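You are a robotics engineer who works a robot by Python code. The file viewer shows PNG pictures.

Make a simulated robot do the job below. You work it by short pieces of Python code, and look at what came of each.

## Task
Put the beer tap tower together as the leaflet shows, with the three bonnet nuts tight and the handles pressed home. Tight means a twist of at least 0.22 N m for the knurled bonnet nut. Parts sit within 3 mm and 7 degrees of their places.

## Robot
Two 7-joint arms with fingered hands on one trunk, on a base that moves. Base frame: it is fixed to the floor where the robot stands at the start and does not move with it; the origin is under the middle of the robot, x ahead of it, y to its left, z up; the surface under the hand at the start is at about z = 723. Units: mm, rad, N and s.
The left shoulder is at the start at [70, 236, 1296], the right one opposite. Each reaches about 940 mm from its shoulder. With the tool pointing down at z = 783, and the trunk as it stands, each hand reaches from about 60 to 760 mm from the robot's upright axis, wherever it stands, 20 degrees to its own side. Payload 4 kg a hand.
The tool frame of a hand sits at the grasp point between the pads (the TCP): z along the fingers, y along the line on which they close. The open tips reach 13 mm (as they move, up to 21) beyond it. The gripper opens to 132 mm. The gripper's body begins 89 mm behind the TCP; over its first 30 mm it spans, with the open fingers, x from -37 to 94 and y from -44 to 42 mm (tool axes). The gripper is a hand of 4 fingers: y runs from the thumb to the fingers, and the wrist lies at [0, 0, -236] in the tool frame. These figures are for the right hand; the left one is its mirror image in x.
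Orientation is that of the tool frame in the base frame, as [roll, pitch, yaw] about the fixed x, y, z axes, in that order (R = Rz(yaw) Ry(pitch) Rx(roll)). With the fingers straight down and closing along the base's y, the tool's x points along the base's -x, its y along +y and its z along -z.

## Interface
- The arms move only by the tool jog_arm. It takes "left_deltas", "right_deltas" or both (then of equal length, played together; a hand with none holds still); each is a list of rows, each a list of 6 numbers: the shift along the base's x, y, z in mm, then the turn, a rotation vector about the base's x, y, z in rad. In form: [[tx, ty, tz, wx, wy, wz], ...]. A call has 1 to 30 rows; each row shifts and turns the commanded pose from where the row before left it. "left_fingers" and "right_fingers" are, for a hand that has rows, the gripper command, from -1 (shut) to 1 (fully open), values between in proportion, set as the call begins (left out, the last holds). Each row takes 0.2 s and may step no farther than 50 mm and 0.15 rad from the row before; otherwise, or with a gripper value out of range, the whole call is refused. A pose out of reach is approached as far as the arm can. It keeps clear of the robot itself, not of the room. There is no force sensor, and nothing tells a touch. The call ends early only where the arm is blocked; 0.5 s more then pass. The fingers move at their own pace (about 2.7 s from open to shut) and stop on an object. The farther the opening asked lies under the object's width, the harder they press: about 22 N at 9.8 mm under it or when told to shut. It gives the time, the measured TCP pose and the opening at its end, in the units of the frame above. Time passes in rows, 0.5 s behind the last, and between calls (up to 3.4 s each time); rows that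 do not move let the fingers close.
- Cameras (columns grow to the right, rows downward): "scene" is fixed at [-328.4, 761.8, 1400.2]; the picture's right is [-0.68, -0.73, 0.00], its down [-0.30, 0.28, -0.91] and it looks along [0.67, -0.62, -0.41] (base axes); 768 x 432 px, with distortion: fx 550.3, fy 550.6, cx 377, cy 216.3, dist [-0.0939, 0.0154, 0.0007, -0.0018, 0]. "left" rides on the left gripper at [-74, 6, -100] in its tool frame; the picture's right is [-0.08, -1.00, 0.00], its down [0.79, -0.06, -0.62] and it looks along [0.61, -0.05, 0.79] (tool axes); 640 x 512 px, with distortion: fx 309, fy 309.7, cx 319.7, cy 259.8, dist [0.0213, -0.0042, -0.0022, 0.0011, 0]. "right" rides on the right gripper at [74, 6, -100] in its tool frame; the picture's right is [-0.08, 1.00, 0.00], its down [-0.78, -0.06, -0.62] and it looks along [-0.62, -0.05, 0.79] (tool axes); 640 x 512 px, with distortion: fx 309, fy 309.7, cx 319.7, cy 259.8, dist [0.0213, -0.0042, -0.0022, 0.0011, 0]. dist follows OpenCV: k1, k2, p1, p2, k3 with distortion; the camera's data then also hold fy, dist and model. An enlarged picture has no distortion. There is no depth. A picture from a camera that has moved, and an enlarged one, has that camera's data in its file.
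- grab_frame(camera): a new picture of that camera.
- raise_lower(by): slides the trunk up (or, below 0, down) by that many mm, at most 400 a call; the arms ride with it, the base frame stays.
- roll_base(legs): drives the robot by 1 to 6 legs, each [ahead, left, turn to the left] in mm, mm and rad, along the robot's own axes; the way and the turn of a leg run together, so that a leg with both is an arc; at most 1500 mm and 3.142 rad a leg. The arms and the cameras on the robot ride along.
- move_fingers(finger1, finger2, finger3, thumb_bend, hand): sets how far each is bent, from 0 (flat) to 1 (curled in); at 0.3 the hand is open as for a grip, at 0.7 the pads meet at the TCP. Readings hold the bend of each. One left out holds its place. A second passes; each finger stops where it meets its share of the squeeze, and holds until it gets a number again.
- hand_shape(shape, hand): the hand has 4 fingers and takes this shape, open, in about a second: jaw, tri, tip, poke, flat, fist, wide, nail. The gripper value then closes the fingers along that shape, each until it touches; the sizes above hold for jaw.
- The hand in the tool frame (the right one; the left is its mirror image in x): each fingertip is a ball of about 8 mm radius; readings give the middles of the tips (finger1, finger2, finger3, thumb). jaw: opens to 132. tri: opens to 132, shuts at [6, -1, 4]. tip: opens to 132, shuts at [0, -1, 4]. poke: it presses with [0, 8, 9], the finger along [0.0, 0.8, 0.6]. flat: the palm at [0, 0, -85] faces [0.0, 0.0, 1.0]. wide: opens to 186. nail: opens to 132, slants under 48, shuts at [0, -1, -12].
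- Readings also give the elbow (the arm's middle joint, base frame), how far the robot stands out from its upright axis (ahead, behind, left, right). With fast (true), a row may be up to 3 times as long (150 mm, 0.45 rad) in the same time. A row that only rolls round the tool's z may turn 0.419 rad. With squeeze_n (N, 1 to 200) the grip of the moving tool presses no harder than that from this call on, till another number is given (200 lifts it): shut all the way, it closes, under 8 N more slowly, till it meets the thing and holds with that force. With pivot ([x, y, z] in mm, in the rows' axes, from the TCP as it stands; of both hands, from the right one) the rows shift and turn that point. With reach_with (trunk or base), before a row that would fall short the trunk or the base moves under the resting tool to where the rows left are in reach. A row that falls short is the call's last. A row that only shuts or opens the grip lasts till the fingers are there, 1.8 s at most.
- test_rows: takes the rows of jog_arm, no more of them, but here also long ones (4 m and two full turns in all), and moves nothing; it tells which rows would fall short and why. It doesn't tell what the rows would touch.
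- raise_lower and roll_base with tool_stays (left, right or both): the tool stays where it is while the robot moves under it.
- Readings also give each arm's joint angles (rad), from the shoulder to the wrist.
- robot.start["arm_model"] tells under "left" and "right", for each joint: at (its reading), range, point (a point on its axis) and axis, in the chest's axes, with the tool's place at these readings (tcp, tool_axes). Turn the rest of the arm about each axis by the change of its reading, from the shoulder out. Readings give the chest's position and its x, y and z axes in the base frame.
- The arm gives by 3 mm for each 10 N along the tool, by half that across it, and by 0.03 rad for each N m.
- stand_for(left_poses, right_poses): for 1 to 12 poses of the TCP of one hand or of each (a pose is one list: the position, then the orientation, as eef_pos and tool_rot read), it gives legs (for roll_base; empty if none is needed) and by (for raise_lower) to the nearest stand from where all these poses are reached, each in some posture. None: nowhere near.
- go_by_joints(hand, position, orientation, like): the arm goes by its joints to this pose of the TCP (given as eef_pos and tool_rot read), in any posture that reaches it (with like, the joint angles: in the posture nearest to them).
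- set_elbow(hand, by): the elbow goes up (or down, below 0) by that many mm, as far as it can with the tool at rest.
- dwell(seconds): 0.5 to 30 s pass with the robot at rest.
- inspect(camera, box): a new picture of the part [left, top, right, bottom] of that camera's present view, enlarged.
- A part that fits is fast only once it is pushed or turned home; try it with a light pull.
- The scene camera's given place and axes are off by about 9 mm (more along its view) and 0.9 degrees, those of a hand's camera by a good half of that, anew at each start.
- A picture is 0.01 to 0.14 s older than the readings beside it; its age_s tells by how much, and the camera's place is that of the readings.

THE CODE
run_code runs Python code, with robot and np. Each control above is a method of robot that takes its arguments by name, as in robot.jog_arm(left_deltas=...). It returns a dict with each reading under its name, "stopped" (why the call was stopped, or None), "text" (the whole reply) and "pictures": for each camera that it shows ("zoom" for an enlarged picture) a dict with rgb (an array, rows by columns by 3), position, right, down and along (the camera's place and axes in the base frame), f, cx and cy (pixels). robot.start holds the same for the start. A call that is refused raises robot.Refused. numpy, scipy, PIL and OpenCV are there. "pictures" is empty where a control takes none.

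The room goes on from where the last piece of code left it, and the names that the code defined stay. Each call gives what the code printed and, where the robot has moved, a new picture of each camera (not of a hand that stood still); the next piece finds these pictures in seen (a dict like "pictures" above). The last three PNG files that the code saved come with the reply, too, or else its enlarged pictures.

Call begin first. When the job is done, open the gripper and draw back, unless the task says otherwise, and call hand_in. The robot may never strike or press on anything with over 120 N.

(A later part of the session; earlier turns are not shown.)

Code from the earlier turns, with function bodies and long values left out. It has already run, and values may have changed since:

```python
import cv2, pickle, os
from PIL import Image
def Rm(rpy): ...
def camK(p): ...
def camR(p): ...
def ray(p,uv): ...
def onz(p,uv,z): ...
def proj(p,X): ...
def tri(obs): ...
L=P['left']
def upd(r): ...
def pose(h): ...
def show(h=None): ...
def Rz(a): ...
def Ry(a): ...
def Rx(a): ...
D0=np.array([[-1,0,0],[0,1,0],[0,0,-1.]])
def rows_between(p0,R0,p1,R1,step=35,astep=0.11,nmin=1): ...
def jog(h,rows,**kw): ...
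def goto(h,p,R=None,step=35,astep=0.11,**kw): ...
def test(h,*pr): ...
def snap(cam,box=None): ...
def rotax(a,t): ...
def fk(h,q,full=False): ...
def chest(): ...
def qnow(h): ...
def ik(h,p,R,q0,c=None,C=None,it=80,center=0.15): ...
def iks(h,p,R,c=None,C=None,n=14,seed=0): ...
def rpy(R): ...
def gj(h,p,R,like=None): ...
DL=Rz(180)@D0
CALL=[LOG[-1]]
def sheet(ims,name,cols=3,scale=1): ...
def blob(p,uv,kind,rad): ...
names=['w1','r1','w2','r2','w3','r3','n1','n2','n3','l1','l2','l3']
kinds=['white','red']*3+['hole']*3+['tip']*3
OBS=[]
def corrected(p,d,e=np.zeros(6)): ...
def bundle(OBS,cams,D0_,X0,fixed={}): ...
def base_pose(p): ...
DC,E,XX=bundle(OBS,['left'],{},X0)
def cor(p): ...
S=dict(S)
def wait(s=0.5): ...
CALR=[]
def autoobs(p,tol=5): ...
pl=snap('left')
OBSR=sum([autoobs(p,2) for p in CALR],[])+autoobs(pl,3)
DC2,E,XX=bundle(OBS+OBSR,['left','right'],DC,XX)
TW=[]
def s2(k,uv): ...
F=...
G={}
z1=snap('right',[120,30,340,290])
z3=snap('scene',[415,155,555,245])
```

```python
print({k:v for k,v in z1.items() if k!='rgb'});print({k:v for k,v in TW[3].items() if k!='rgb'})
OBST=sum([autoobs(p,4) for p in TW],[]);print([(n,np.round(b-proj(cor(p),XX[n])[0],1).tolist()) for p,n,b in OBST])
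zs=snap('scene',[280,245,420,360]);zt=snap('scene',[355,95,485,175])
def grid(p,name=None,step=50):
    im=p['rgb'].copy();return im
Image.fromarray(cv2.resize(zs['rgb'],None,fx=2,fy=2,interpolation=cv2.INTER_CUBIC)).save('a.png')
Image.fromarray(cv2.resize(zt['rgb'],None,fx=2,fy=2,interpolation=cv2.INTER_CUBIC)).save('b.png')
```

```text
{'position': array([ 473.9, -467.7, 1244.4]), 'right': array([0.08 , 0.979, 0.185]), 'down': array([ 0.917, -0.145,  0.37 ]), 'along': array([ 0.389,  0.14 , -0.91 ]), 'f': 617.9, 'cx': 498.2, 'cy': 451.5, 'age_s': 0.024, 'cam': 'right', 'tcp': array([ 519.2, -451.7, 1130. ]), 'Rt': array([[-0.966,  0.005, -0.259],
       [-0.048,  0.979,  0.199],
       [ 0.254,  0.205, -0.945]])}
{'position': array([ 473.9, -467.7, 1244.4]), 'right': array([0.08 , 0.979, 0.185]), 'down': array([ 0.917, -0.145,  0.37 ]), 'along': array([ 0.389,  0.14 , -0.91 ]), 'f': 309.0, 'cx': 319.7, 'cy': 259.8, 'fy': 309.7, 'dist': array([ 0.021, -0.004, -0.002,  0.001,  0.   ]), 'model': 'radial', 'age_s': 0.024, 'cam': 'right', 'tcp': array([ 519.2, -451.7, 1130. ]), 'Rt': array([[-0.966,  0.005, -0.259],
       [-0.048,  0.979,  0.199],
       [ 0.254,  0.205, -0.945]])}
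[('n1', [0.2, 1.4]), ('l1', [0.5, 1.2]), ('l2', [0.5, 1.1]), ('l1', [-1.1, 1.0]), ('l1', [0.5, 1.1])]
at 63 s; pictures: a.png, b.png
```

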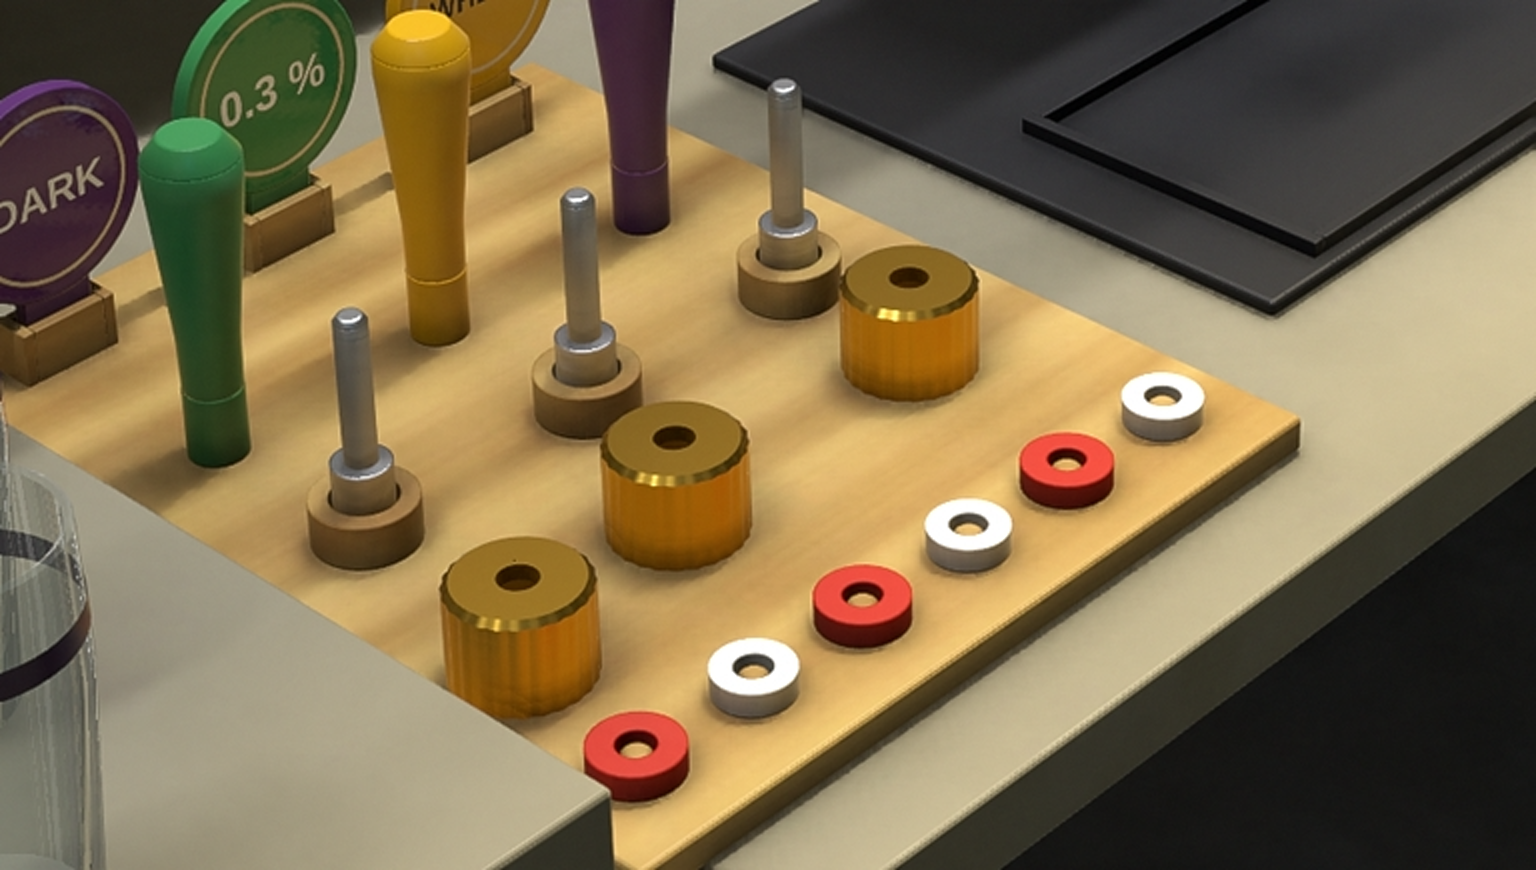

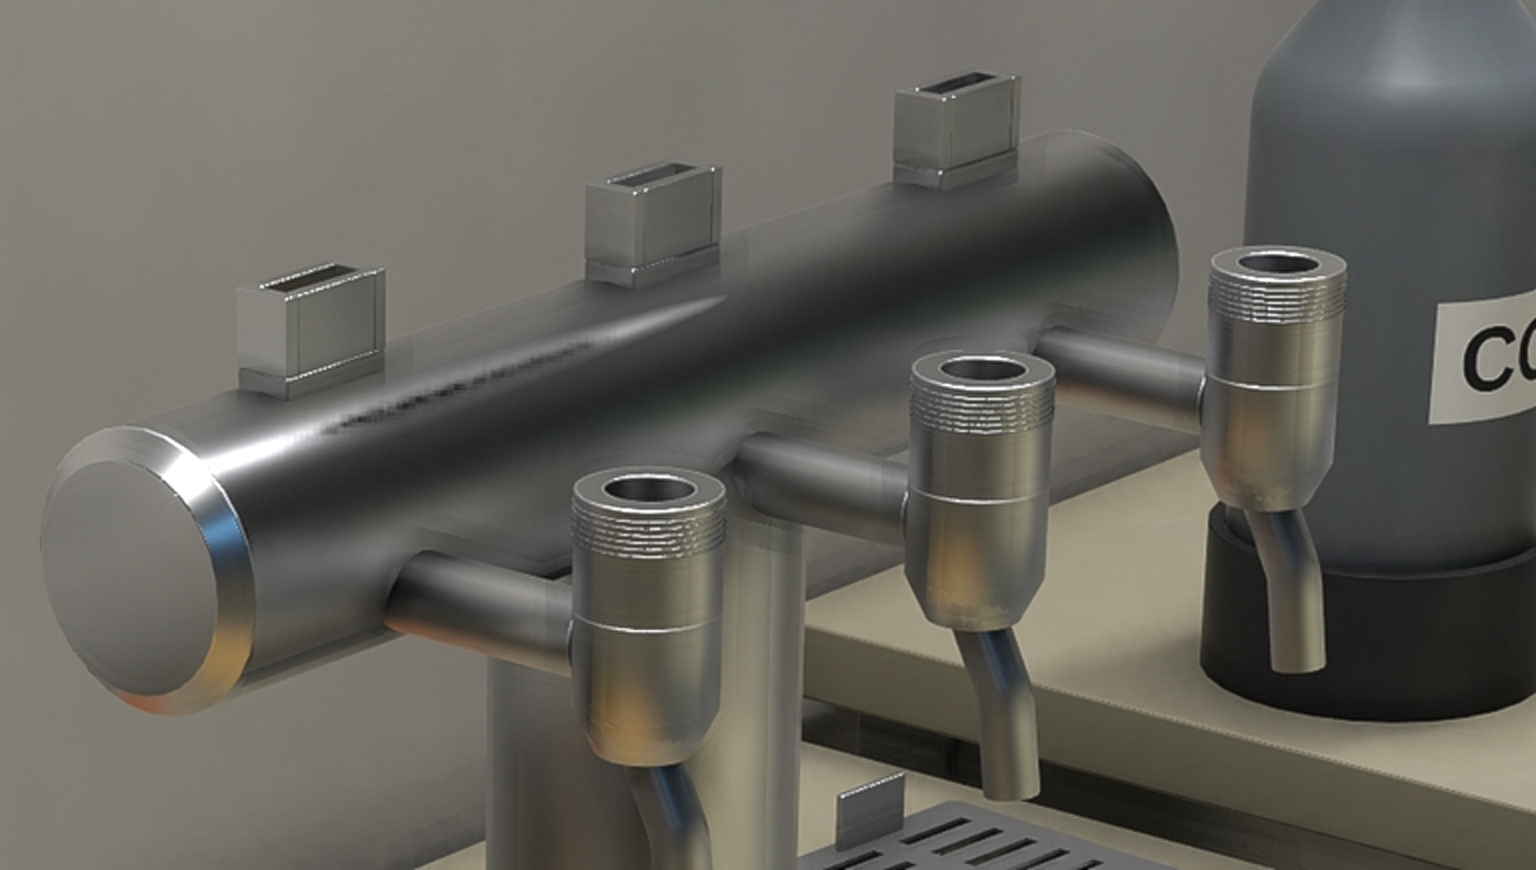

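```python
def h2(uv,s=2): return np.array([(uv[0]+.5)/s-.5,(uv[1]+.5)/s-.5])
zs['sig']=1.0;zt['sig']=1.0
for p in TW: p['sig']=0.6
OBS3=[(zs,n,h2(uv)) for n,uv in dict(w1=(1162,399),w2=(968,526),w3=(753,665),n1=(909,277),n2=(674,437),n3=(517,577),l1=(785,86),l2=(577,195),l3=(350,315),matFL=(1273,302)).items()]
OBS3+=[(zt,n,h2(uv)) for n,uv in dict(tapL=(649,489),tapM=(983,370),tapR=(1279,263),slotM=(654,175),slotR=(958,82)).items()]
use=['tapL','tapM','tapR','slotM','slotR','matFR','matFL','matBR','old','grFL','grFR']
for n in use:
    for k,uv in F[n].items(): OBS3.append((TW[k],n,s2(k,uv)[1]))
OBS3+=[(TW[0],'w1',s2(0,(628,49))[1]),(TW[1],'w1',s2(1,(1696,102))[1]),(TW[1],'w2',s2(1,(1785,84))[1]),(TW[1],'n1',s2(1,(1733,175))[1]),(TW[0],'n2',s2(0,(783,108))[1]),(TW[3],'w1',s2(3,(1821,816))[1]),(TW[3],'n1',s2(3,(1851,891))[1])]+OBST
X1=dict(XX);X1.update({n:G[n] for n in use})
DC2,E,X2=bundle(OBS+OBSR+OBS3,['left','right','scene'],DC,X1)
for c in DC2: print(c,DC2[c][:3],np.degrees(DC2[c][3:]))
for n in X2: print(n,X2[n])
print(E*[1,1,1,57,57,57])
```

```text
rms/sig [0.19, 0.16, 0.37, 0.24, 0.25, 0.16, 0.22, 0.19, 0.23, 0.25, 0.37, 0.47, 0.17, 0.62, 0.66, 0.69, 0.66, 0.72, 0.53]
sd [0.941 0.96  1.126 0.126 0.115 0.093 0.86  0.958 1.057 0.114 0.096 0.079 4.079 4.02  2.751 0.18  0.188 0.11 ]
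left [0.274 1.992 4.12 ] [ 0.016  0.207 -0.219]
right [-3.679 -1.844  0.902] [ 0.125  0.453 -0.312]
scene [ 1.506  2.035 -8.053] [-0.41   0.034  0.298]
w1 [368.419  36.725 737.867]
r1 [364.092  79.631 735.483]
w2 [360.235 121.447 738.02 ]
r2 [356.002 164.296 735.33 ]
w3 [352.072 206.105 738.283]
r3 [347.851 248.937 735.27 ]
n1 [440.742  70.655 760.917]
n2 [423.261 173.958 760.883]
n3 [400.922 245.006 760.912]
l1 [495.959  70.611 802.331]
l2 [487.83  155.302 802.524]
l3 [479.495 239.879 802.584]
tapL [ 492.708 -105.394 1037.579]
tapM [ 503.59  -224.441 1037.62 ]
tapR [ 514.997 -344.582 1038.846]
slotM [ 598.568 -215.756 1066.727]
slotR [ 609.33  -335.322 1066.747]
matFR [ 433.909 -426.056  723.01 ]
matFL [397.629 -40.471 723.802]
matBR [ 674.381 -401.96   725.365]
old [ 528.851 -637.987  725.297]
grFL [ 571.899 -568.674  725.913]
grFR [ 573.55  -670.136  724.503]
[[-0.     0.187  0.03   0.024  0.005 -0.004]
 [ 0.026  0.057  0.295 -0.004 -0.031  0.021]
 [ 0.329 -0.348 -0.055 -0.018 -0.026 -0.03 ]
 [-0.149 -0.487 -0.408 -0.048  0.015  0.02 ]
 [ 0.452  0.255  0.262  0.023 -0.054  0.005]
 [-0.101  0.128 -0.27   0.012  0.013  0.003]
 [ 0.107  0.039 -0.107 -0.006 -0.016  0.019]
 [ 0.005  0.3    0.175  0.07  -0.     0.003]
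 [-0.029 -0.467  0.078 -0.04  -0.004 -0.03 ]
 [ 0.07   0.487 -0.423  0.079  0.    -0.056]
 [-0.418 -0.087  0.157 -0.015  0.039  0.009]
 [ 0.216 -0.166 -0.107 -0.02  -0.034 -0.014]
 [-0.221 -0.148  0.06  -0.033  0.046 -0.028]
 [ 0.     0.     0.    -0.    -0.     0.   ]
 [-0.    -0.    -0.     0.     0.    -0.   ]
 [ 0.022 -0.151  0.149 -0.045  0.087  0.012]
 [-0.404  0.43   0.145  0.055  0.025  0.058]
 [ 0.259 -0.019  0.431  0.032  0.012 -0.003]
 [-0.128 -0.04  -0.454 -0.053 -0.066  0.017]]
at 63 s; pictures: none, as the robot has not moved
```

```python
DC.update(DC2);XX=X2
zl=snap('scene',[440,180,768,432])
Sc=cor(S)
print('leg feet',onz(Sc,(527,385),0),onz(Sc,(543,350),0))
print('table corner R',onz(Sc,(576,207),719),onz(cor(TW[3]),(28,69),719), 'far',onz(cor(TW[2]),s2(2,(300,1265))[1],719))
print('table corner L',onz(Sc,(337,383),719))
print('CO2 base',onz(Sc,(476,156),755),onz(Sc,(476,156),719))
Ls=dict(L);Ls['cam']='left';Ls=cor(Ls)
print('base',tri([(cor(CALL[1]),(145,8)),(cor(CALL[5]),(168,85))]),tri([(cor(CALL[1]),(371,25)),(cor(CALL[5]),(358,91))]),tri([(cor(CALL[1]),(206,100)),(cor(CALL[0]),(210,64))]))
zz=snap('scene',[420,60,560,200])
```

```text
leg feet [ 422.783 -690.037    0.   ] [ 491.834 -910.086    0.   ]
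table corner R [ 370.307 -733.977  719.   ] [ 379.553 -741.791  719.   ] far [ 993.8  -695.26  719.  ]
table corner L [274.094 299.111 719.   ]
CO2 base [ 823.865 -812.359  755.   ] [ 888.402 -900.24   719.   ]
base (array([ 113.083, -178.252,  368.747]), [0.28, 0.28]) (array([137.516, 231.097, 471.286]), [1.3, 1.3]) (array([250.325, -85.949, 328.38 ]), [0.49, 0.49])
at 63 s; pictures: 098_zoom.png, 099_zoom.png
```

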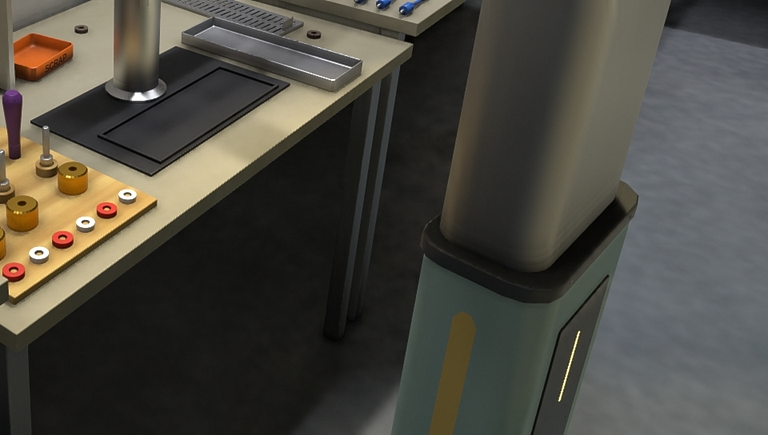

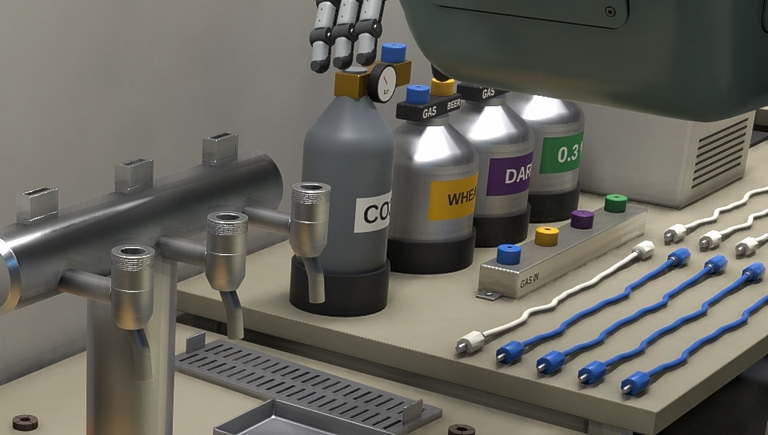

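```python
goto('right',[420,-400,1200],D0);goto('right',[380,-240,1200],D0)
goto('left',[340,230,1200],DL)
r=upd(robot.roll_base(legs=[[130,-370,0]]));show();print(r['robot x, y, heading'],r['stands out'])
wait();pa=snap('right');pb=snap('left')
print(proj(cor(pa),[XX['old'],XX['matFR'],XX['grFL']]),proj(cor(pb),[XX['tapL'],XX['tapM'],XX['w1']]))
```

```text
right err [-1.8  1.8  0.7] [-0.091 -0.229  0.148]
right err [ 3.8 -0.2  0.4] [-0.149  0.343  0.264]
left err [ 5.5 28.1 -1.7] [0.263 0.23  0.171]
left pos [473.9, -115.2, 1200.5] rot [-3.135, 0.004, -0.002] gap 131.7 q [2.149, 1.063, -1.901, 2.52, -1.457, 0.305, 1.431] elb [371.3, 156.8, 1533.4]
right pos [510.3, -615.2, 1197.3] rot [3.14, -0.004, 3.14] gap 131.8 q [2.339, 0.881, -2.192, 2.388, -1.239, 0.321, 1.407] elb [382.0, -858.4, 1589.9]
t 71.4 chest [133.7, -373.3, 1435.1]
[128.2, -366.2, -0.007] [431.0, 288.0, 591.0, 572.0]
[[306.178  90.374]
 [449.12    0.375]
 [348.895 115.698]] [[322.945 151.912]
 [179.999 153.404]
 [432.496  -9.235]]
at 72 s; pictures: scene, right, left
```

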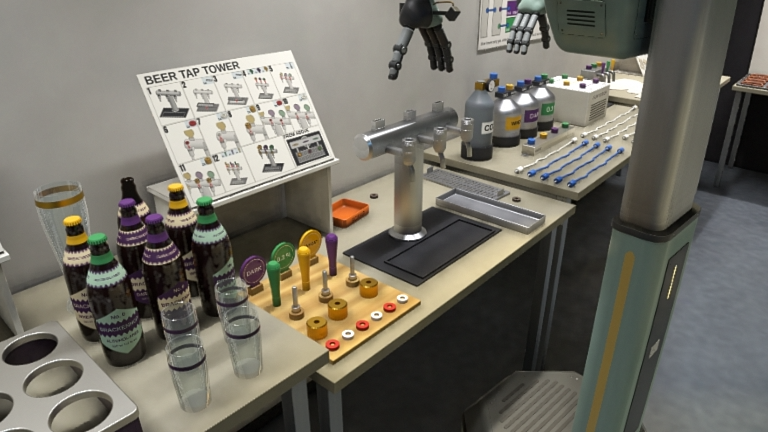

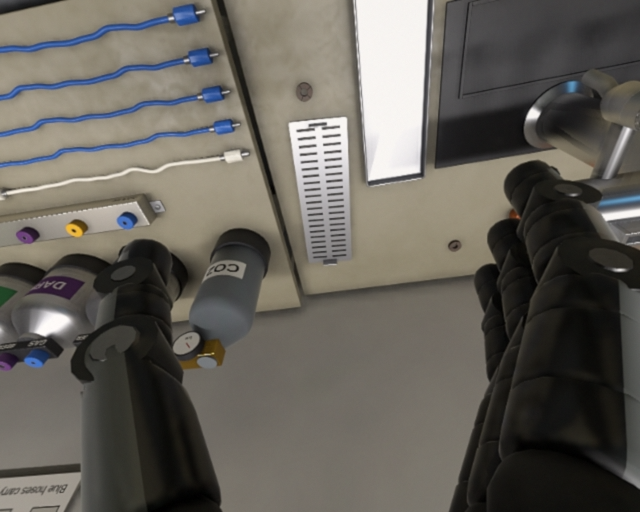

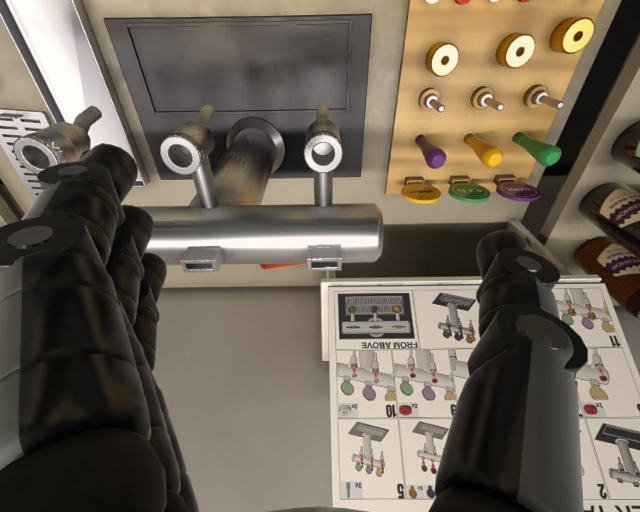

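```python
a=snap('left',[330,285,480,405])
Image.fromarray(cv2.resize(a['rgb'][::-1,::-1],None,fx=1.7,fy=1.7,interpolation=cv2.INTER_CUBIC)).save('a.png')
upd(robot.raise_lower(by=-60))
TG=[]
for pos,R in [([520,-560,1000],Ry(10)@D0),([500,-570,860],Ry(0)@D0),([650,-600,860],Ry(0)@D0)]:
    r=test('right',(pos,R))
    if 'every row' not in r['text']: continue
    goto('right',pos,R); wait(); TG.append(snap('right'))
sheet([p['rgb'] for p in TG],'b.png',2,1.5);show()
```

```text
every row is in reach
right fingertips at the last pose, as now bent (base frame): [[498.0, -486.0, 998.0], [521.0, -486.0, 994.0], [544.0, -486.0, 990.0], [521.0, -635.0, 995.0]]
right err [ 1.5  3.1 -0.2] [0.09  0.027 0.018]
every row is in reach
right fingertips at the last pose, as now bent (base frame): [[477.0, -499.0, 854.0], [500.0, -499.0, 854.0], [523.0, -499.0, 854.0], [500.0, -648.0, 855.0]]
right err [ 1.9 -3.4 -0.9] [-0.148  0.344 -0.148]
every row is in reach
right fingertips at the last pose, as now bent (base frame): [[625.0, -526.0, 855.0], [648.0, -526.0, 855.0], [671.0, -525.0, 855.0], [649.0, -675.0, 856.0]]
right err [ 0.7  2.  -1.5] [-0.034 -0.115  0.435]
left pos [475.2, -112.8, 1138.9] rot [-3.138, 0.003, -0.002] gap 131.7 q [2.145, 1.058, -1.901, 2.52, -1.454, 0.302, 1.436] elb [370.7, 155.9, 1475.4]
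right pos [650.9, -597.5, 858.3] rot [-3.139, 0.007, -3.135] gap 131.8 q [1.482, 0.59, -2.115, 1.541, -0.972, -0.065, 0.942] elb [498.2, -778.1, 1332.9]
t 79.6 chest [132.5, -367.5, 1376.9]
at 80 s; pictures: scene, right, left, a.png, b.png
```

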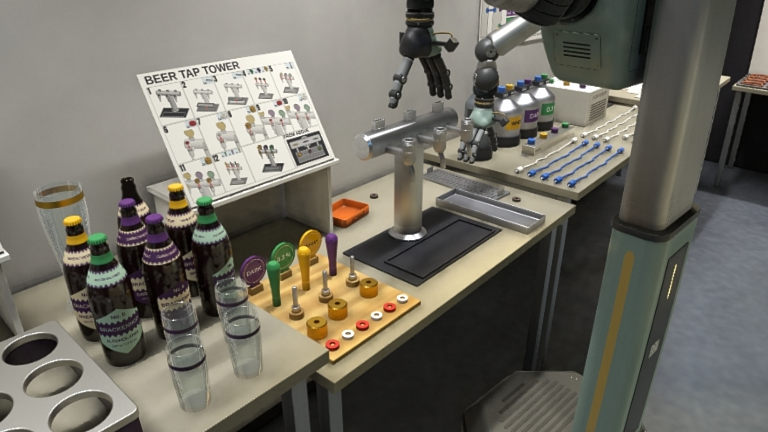

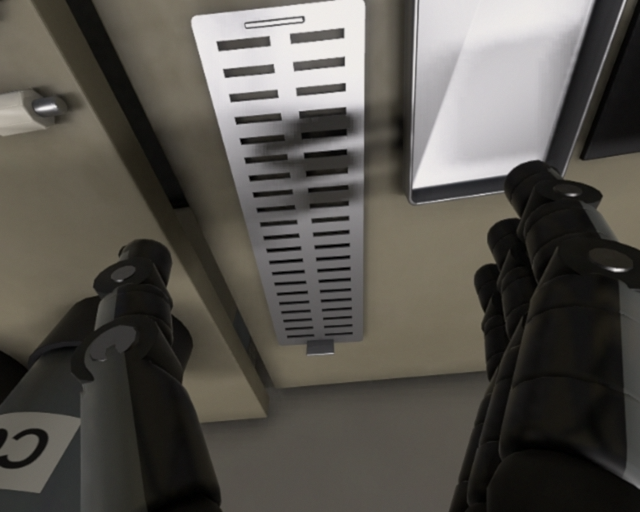

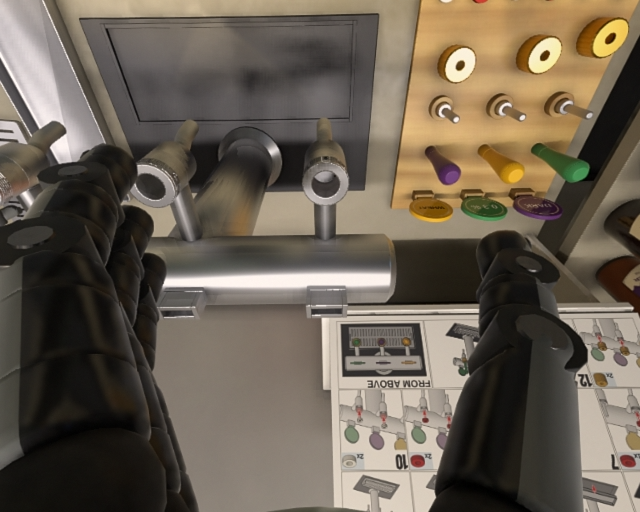

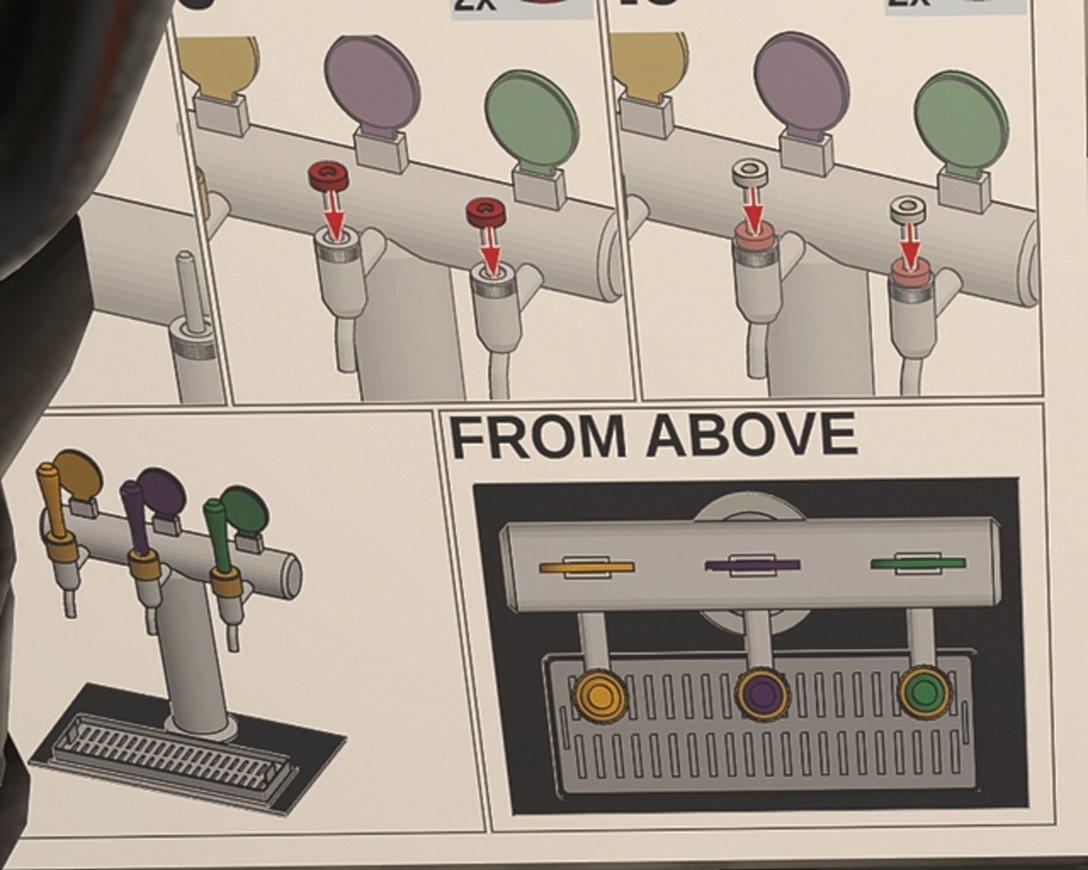

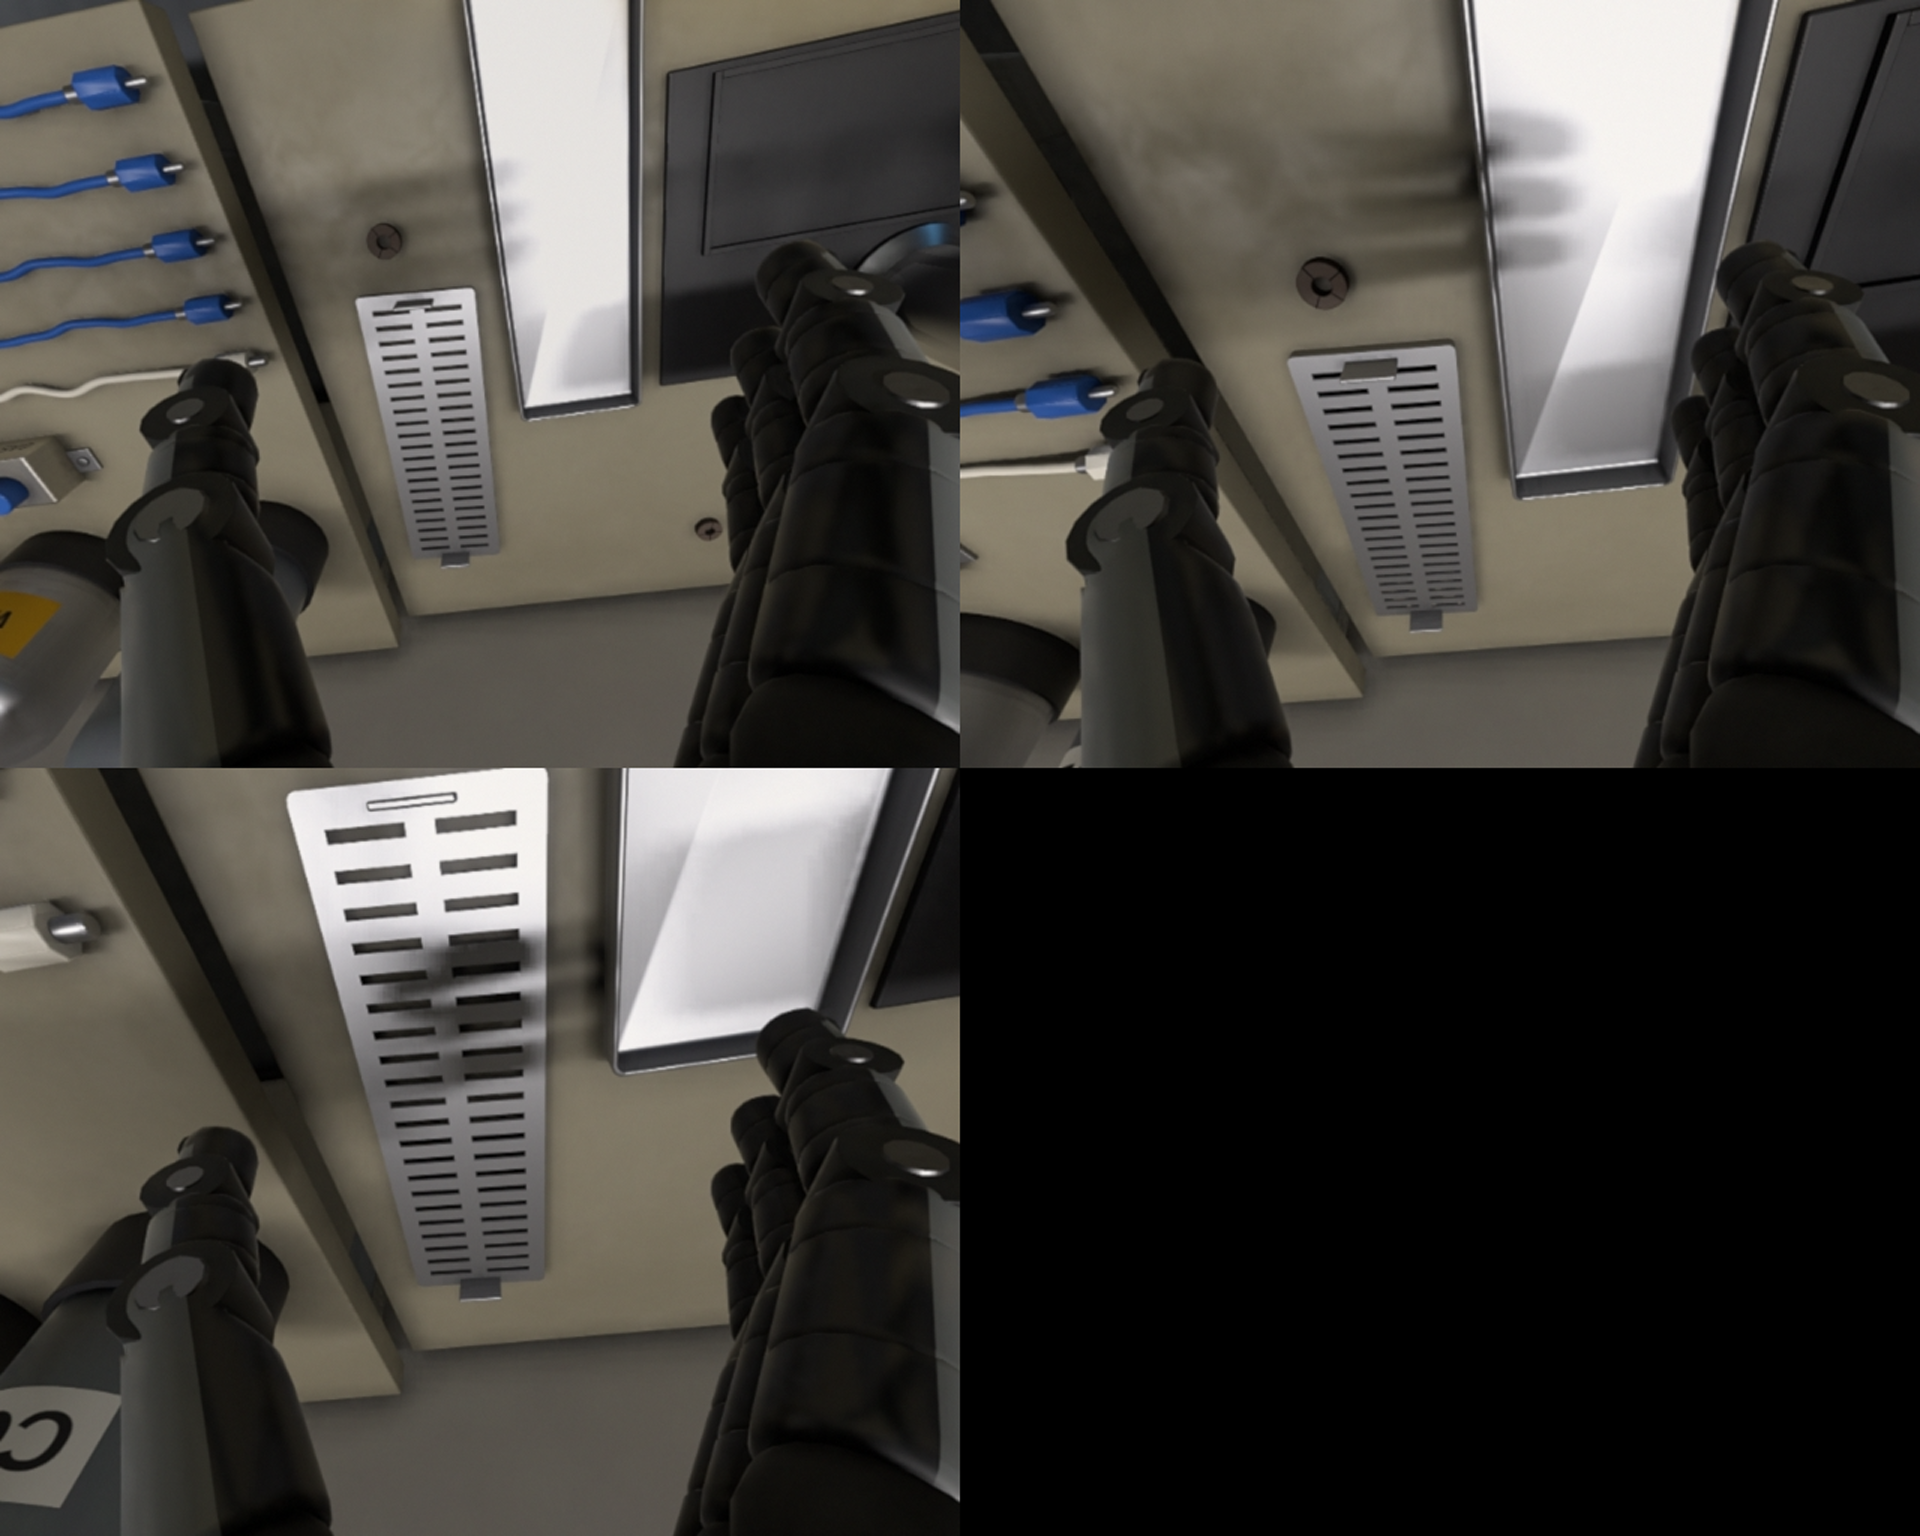

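```python
def sh(L_,k,uv,s=1.5): return (cor(L_[k]),np.array([(uv[0]-640*s*(k%2)+.5)/s-.5,(uv[1]-512*s*(k//2)+.5)/s-.5]))
Z3=cor(z3)
def vert(p,uv_top,uv_bot,X):
    # heights of two pixels on the vertical line through X
    out=[]
    for uv in (uv_top,uv_bot):
        o,v=ray(p,uv);t=np.dot(X[:2]-o[:2],v[:2])/np.dot(v[:2],v[:2]);out.append((o+t*v)[2])
    return np.round(out,1)
tabNL=tri([sh(TG,1,(1396,379)),sh(TG,2,(456,797)),sh(TG,0,(425,308)),(Z3,(443,176))]);print('tabN L',tabNL)
tabNR=tri([sh(TG,1,(1340,383)),sh(TG,2,(367,806)),sh(TG,0,(387,310)),(Z3,(471,163))]);print('tabN R',tabNR)
tabFL=tri([sh(TG,1,(1441,630)),sh(TG,2,(501,1298)),sh(TG,0,(469,564)),(Z3,(101,66))]);print('tabF L',tabFL)
tabFR=tri([sh(TG,1,(1410,631)),sh(TG,2,(460,1299)),sh(TG,0,(441,566)),(Z3,(131,56))]);print('tabF R',tabFR)
print('tab h',vert(Z3,(443,176),(442,203),tabNL[0]))
gNR=tri([sh(TG,1,(1289,357)),sh(TG,2,(285,792)),sh(TG,0,(355,297)),(Z3,(504,180))]);print('gNR',gNR,vert(Z3,(503,180),(502,191),gNR[0]))
gNL=tri([sh(TG,1,(1455,345)),sh(TG,0,(474,288))]);print('gNL',gNL)
gFL=tri([sh(TG,1,(1477,611)),sh(TG,2,(545,1278)),sh(TG,0,(499,553))]);print('gFL',gFL)
gFR=tri([sh(TG,1,(1377,614)),sh(TG,2,(418,1283)),sh(TG,0,(413,558))]);print('gFR',gFR)
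tNL=tri([(cor(z1),(374,35)),(Z3,(589,351))]);print('tray NL',tNL,vert(Z3,(589,349),(587,384),tNL[0]))
tNR=tri([(cor(z1),(208,58)),(Z3,(679,289))]);print('tray NR',tNR,vert(Z3,(677,289),(673,326),tNR[0]))
tFL=tri([(cor(z1),(459,458)),(Z3,(142,208)),sh(TG,0,(638,405)),sh(TG,1,(1670,484))]);print('tray FL',tFL)
tFR=tri([(cor(z1),(336,484)),(Z3,(239,162)),sh(TG,0,(523,421)),sh(TG,1,(1518,500)),sh(TG,2,(617,1076))]);print('tray FR',tFR)
a=snap('right',[390,120,590,230]);b=snap('right',[270,290,380,370])
```

```text
tabN L (array([ 579.023, -606.776,  746.006]), [1.25, 2.66, 3.86, 0.93])
tabN R (array([ 579.299, -638.517,  745.993]), [1.07, 2.36, 3.1, 0.71])
tabF L (array([ 874.021, -599.016,  747.066]), [1.69, 0.96, 0.83, 0.22])
tabF R (array([ 872.546, -629.397,  748.014]), [0.61, 0.61, 0.55, 0.4])
tab h [745.2 726.1]
gNR (array([ 573.194, -671.035,  725.831]), [0.59, 0.61, 0.72, 0.48]) [725.9 717.8]
gNL (array([ 571.709, -570.939,  726.167]), [0.43, 0.43])
gFL (array([ 876.939, -564.507,  729.158]), [1.09, 1.41, 0.71])
gFR (array([ 884.062, -665.202,  724.4  ]), [0.68, 1.07, 0.6])
tray NL (array([ 368.802, -453.196,  742.866]), [0.83, 0.83]) [744.3 722.2]
tray NR (array([ 377.829, -562.345,  744.029]), [1.17, 1.17]) [744.2 719.8]
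tray FL (array([ 685.219, -428.229,  741.871]), [2.81, 1.26, 1.03, 0.89])
tray FR (array([ 692.986, -533.587,  743.784]), [0.47, 2.42, 0.78, 0.38, 1.42])
at 80 s; pictures: 123_zoom.png, 124_zoom.png
```

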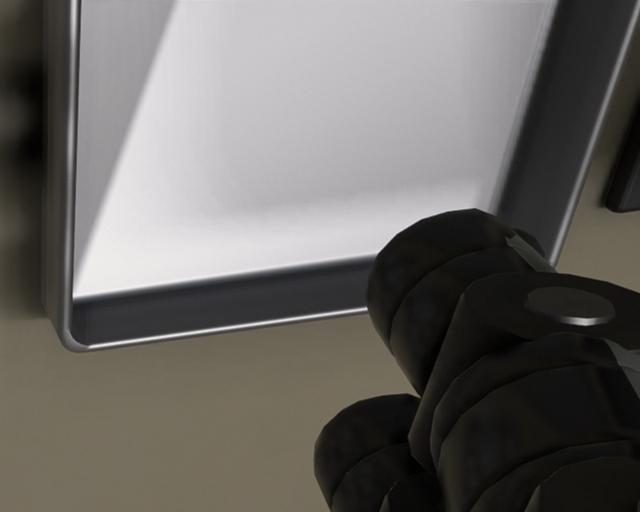

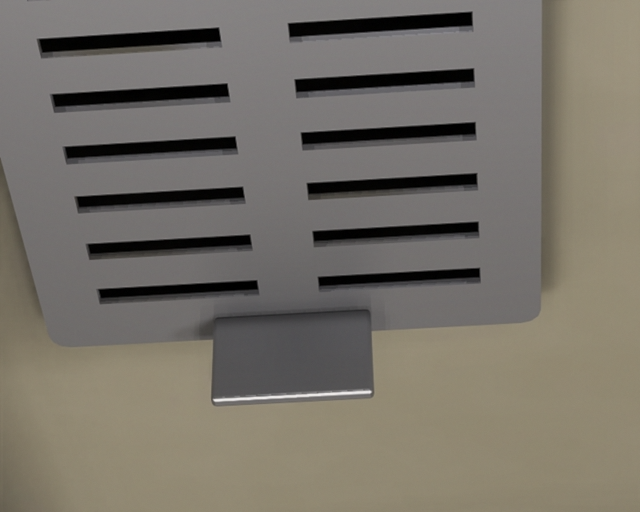

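```python
def chk(p,d):
    q=cor(p)
    for n,uv in d.items():
        X=onz(q,uv,XX[n][2]);print('  ',n,(X-XX[n])[:2])
def px(k,uv,s=1.5): return np.array([(uv[0]-640*s*(k%2)+.5)/s-.5,(uv[1]-512*s*(k//2)+.5)/s-.5])
chk(pa,{'old':(304,91),'grFL':(347,117),'matBR':(435,168)})
chk(TG[0],{'old':px(0,(384,241)),'matFR':px(0,(668,72)),'matBR':px(0,(660,385)),'grFL':px(0,(474,288))})
chk(TG[1],{'old':px(1,(1323,284)),'matFR':px(1,(1803,13)),'grFL':px(1,(1455,345))})
chk(TG[2],{'matBR':px(2,(872,1007))})
pb2=snap('left')
for p in (pb,pb2):
    print('left');chk(p,{n:b for _,n,b in autoobs(p,5)})
chk(pb,{'tapL':(323.5,153),'tapM':(180.5,155),'matFR':(103,18),'matFL':(372,14)})
chk(pb2,{'tapL':(326,185),'tapM':(151,186.5),'matFR':(79,18),'matFL':(379,13)})
```

```text
old [ 0.64 -3.65]
   grFL [ 1.817 -3.265]
   matBR [ 1.594 -5.037]
   old [ 0.51  -1.607]
   matFR [-0.112 -1.43 ]
   matBR [ 0.105 -3.427]
   grFL [-0.166 -1.847]
   old [ 0.338 -1.98 ]
   matFR [ 0.074 -4.027]
   grFL [ 0.026 -2.694]
   matBR [ 0.63  -4.091]
left
   n1 [1.033 0.666]
   l1 [0.931 0.828]
left
   l1 [ 0.802 -0.802]
   l2 [ 0.657 -0.848]
   l3 [ 0.922 -0.999]
   tapL [0.863 0.543]
   tapM [1.318 0.148]
   matFR [1.116 0.13 ]
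   matFL [0.496 1.862]
   tapL [ 1.797 -0.248]
   tapM [ 1.793 -1.052]
   matFR [ 0.895 -0.685]
   matFL [-0.432  0.173]
at 80 s; pictures: none, as the robot has not moved
```

```python
RT=Rz(4.9)@D0
goto('right',[531.5,-496.5,850],RT); wait(); p1=snap('right')
goto('right',[531.5,-496.5,790],RT,step=20); wait(); p2=snap('right')
def draw(p,pts=(),lines=(),s=1):
    q=cor(p);im=cv2.resize(p['rgb'],None,fx=s,fy=s,interpolation=cv2.INTER_CUBIC)
    f=lambda X:(((proj(q,X)+.5)*s-.5)*16).round().astype(np.int32)
    for l in lines: cv2.polylines(im,[f(l)],False,(0,255,0),1,cv2.LINE_AA,4)
    for X in pts: cv2.circle(im,tuple(int(v) for v in f(X)[0]),3*16,(255,0,255),1,cv2.LINE_AA,4)
    return im
def rect(c,yaw,a,b,z):
    R=Rz(yaw);cs=[np.array([c[0],c[1],z])+R@np.array([sx*a/2,sy*b/2,0]) for sx,sy in((1,1),(1,-1),(-1,-1),(-1,1),(1,1))]
    return np.concatenate([np.linspace(cs[i],cs[i+1],12) for i in range(4)])
sheet([draw(p,lines=[rect((531.5,-496.5),4.9,320,110,744)],s=1.5) for p in (p1,p2)],'a.png',2)
```

```text
right err [-0.9 -1.3  1.7] [ 0.348  0.373 -0.455]
right err [-1.9 -1.2 -1.4] [-0.153  0.044  0.119]
at 83 s; pictures: scene, right, a.png
```

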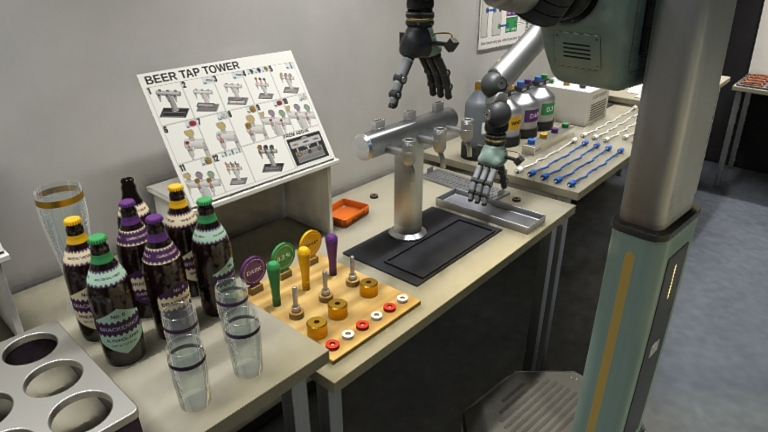

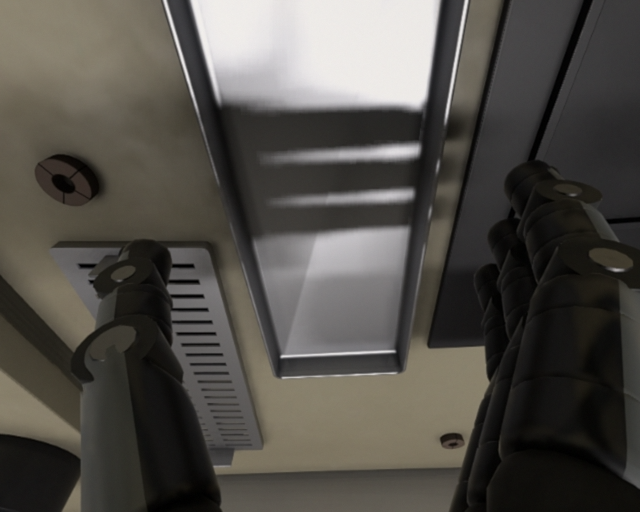

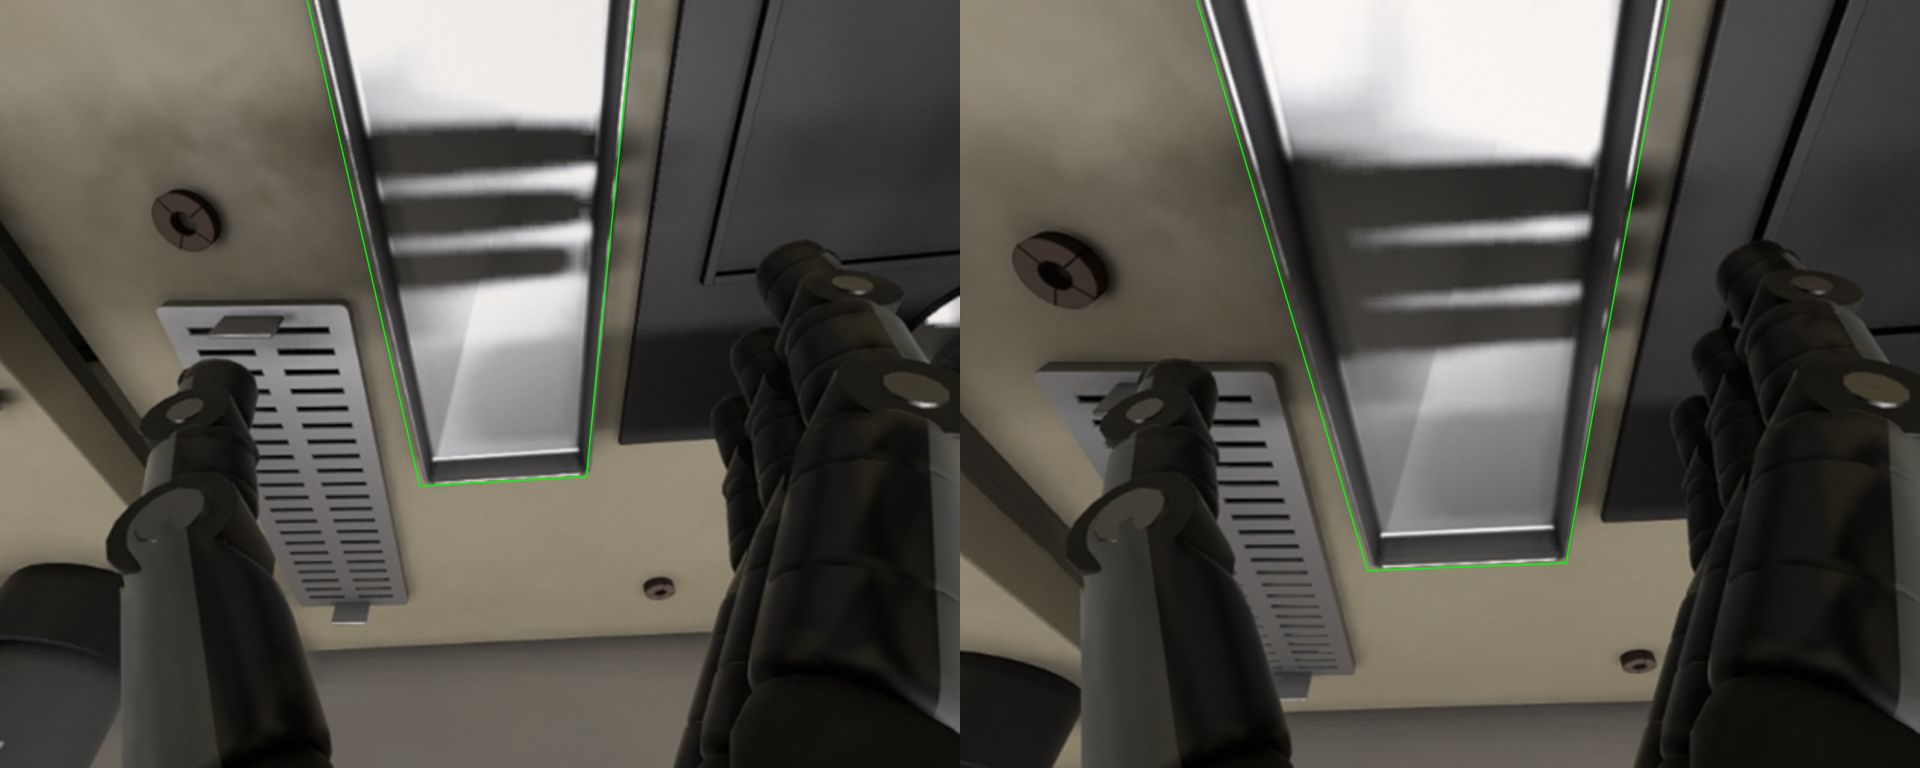

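```python
AY=5.33; NV=Rz(AY)[:,0]; UV=Rz(AY)[:,1]; CF=np.array([483,-226.6,0])
def TF(u,n,z): return CF+u*UV+n*NV+np.array([0,0,z])
def rel(h,d=(0,0,0),w=(0,0,0),n=None,step=20,**kw):
    d=np.array(d,float);w=np.radians(w)
    n=n or max(1,int(np.ceil(np.linalg.norm(d)/step)),int(np.ceil(np.linalg.norm(w)/0.1)))
    r=jog(h,[list(np.r_[d,w]/n)]*n,**kw);return r
def grip(h,f,n=1,**kw):
    r=jog(h,[[0]*6]*n,f=f,**kw);print(h,'gap',r[h+'_finger_gap'],'bend',r[h+'_bend'],'tips',r[h+'_fingertips'],'pos',r[h+'_eef_pos']);return r
test('right',([531.5,-495,743],RT),([531.5,-495,800],RT),([440,-497,800],Rz(50)@D0),(TF(-260,-125,800),Rz(95.3)@D0),(TF(-260,-125,743),Rz(95.3)@D0))
test('right',([531.5,-495,743],RT),([531.5,-495,800],RT),([440,-497,800],Rz(-40)@D0),(TF(-260,-125,800),Rz(-84.7)@D0),(TF(-260,-125,743),Rz(-84.7)@D0))
goto('right',[531.5,-495,743],RT,step=10)
grip('right',-1,3);wait()
show('right')
rel('right',(0,0,15),step=5);wait();grip('right',-1)
a=snap('scene',[415,155,555,245])
```

```text
every row is in reach
right fingertips at the last pose, as now bent (base frame): [[312.0, -526.0, 738.0], [309.0, -503.0, 738.0], [307.0, -480.0, 738.0], [458.0, -489.0, 739.0]]
every row is in reach
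right fingertips at the last pose, as now bent (base frame): [[455.0, -467.0, 738.0], [457.0, -490.0, 738.0], [459.0, -512.0, 738.0], [308.0, -503.0, 739.0]]
right err [0.8 0.5 0.8] [-0.143 -0.07   0.061]
right gap 107.9 bend [0.45, 0.45, 0.45, 0.32] tips [[23.1, 49.4, 5.4], [0.2, 48.9, 4.6], [-22.9, 49.5, 5.8], [0.6, -73.8, 4.5]] pos [532.5, -494.8, 744.2]
right pos [532.5, -494.7, 744.2] rot [-3.132, -0.001, -3.054] gap 107.8 q [1.218, 0.368, -2.171, 1.574, -0.846, -0.337, 1.094] elb [501.4, -707.5, 1243.0]
t 87.9 chest [131.2, -366.6, 1374.5]
right gap 99.8 bend [0.45, 0.45, 0.45, 0.33] tips [[23.4, 50.2, 5.4], [0.2, 49.7, 6.3], [-23.0, 48.2, 6.1], [0.6, -73.8, 4.5]] pos [530.1, -494.6, 759.6]
at 90 s; pictures: scene, right, 141_zoom.png
```

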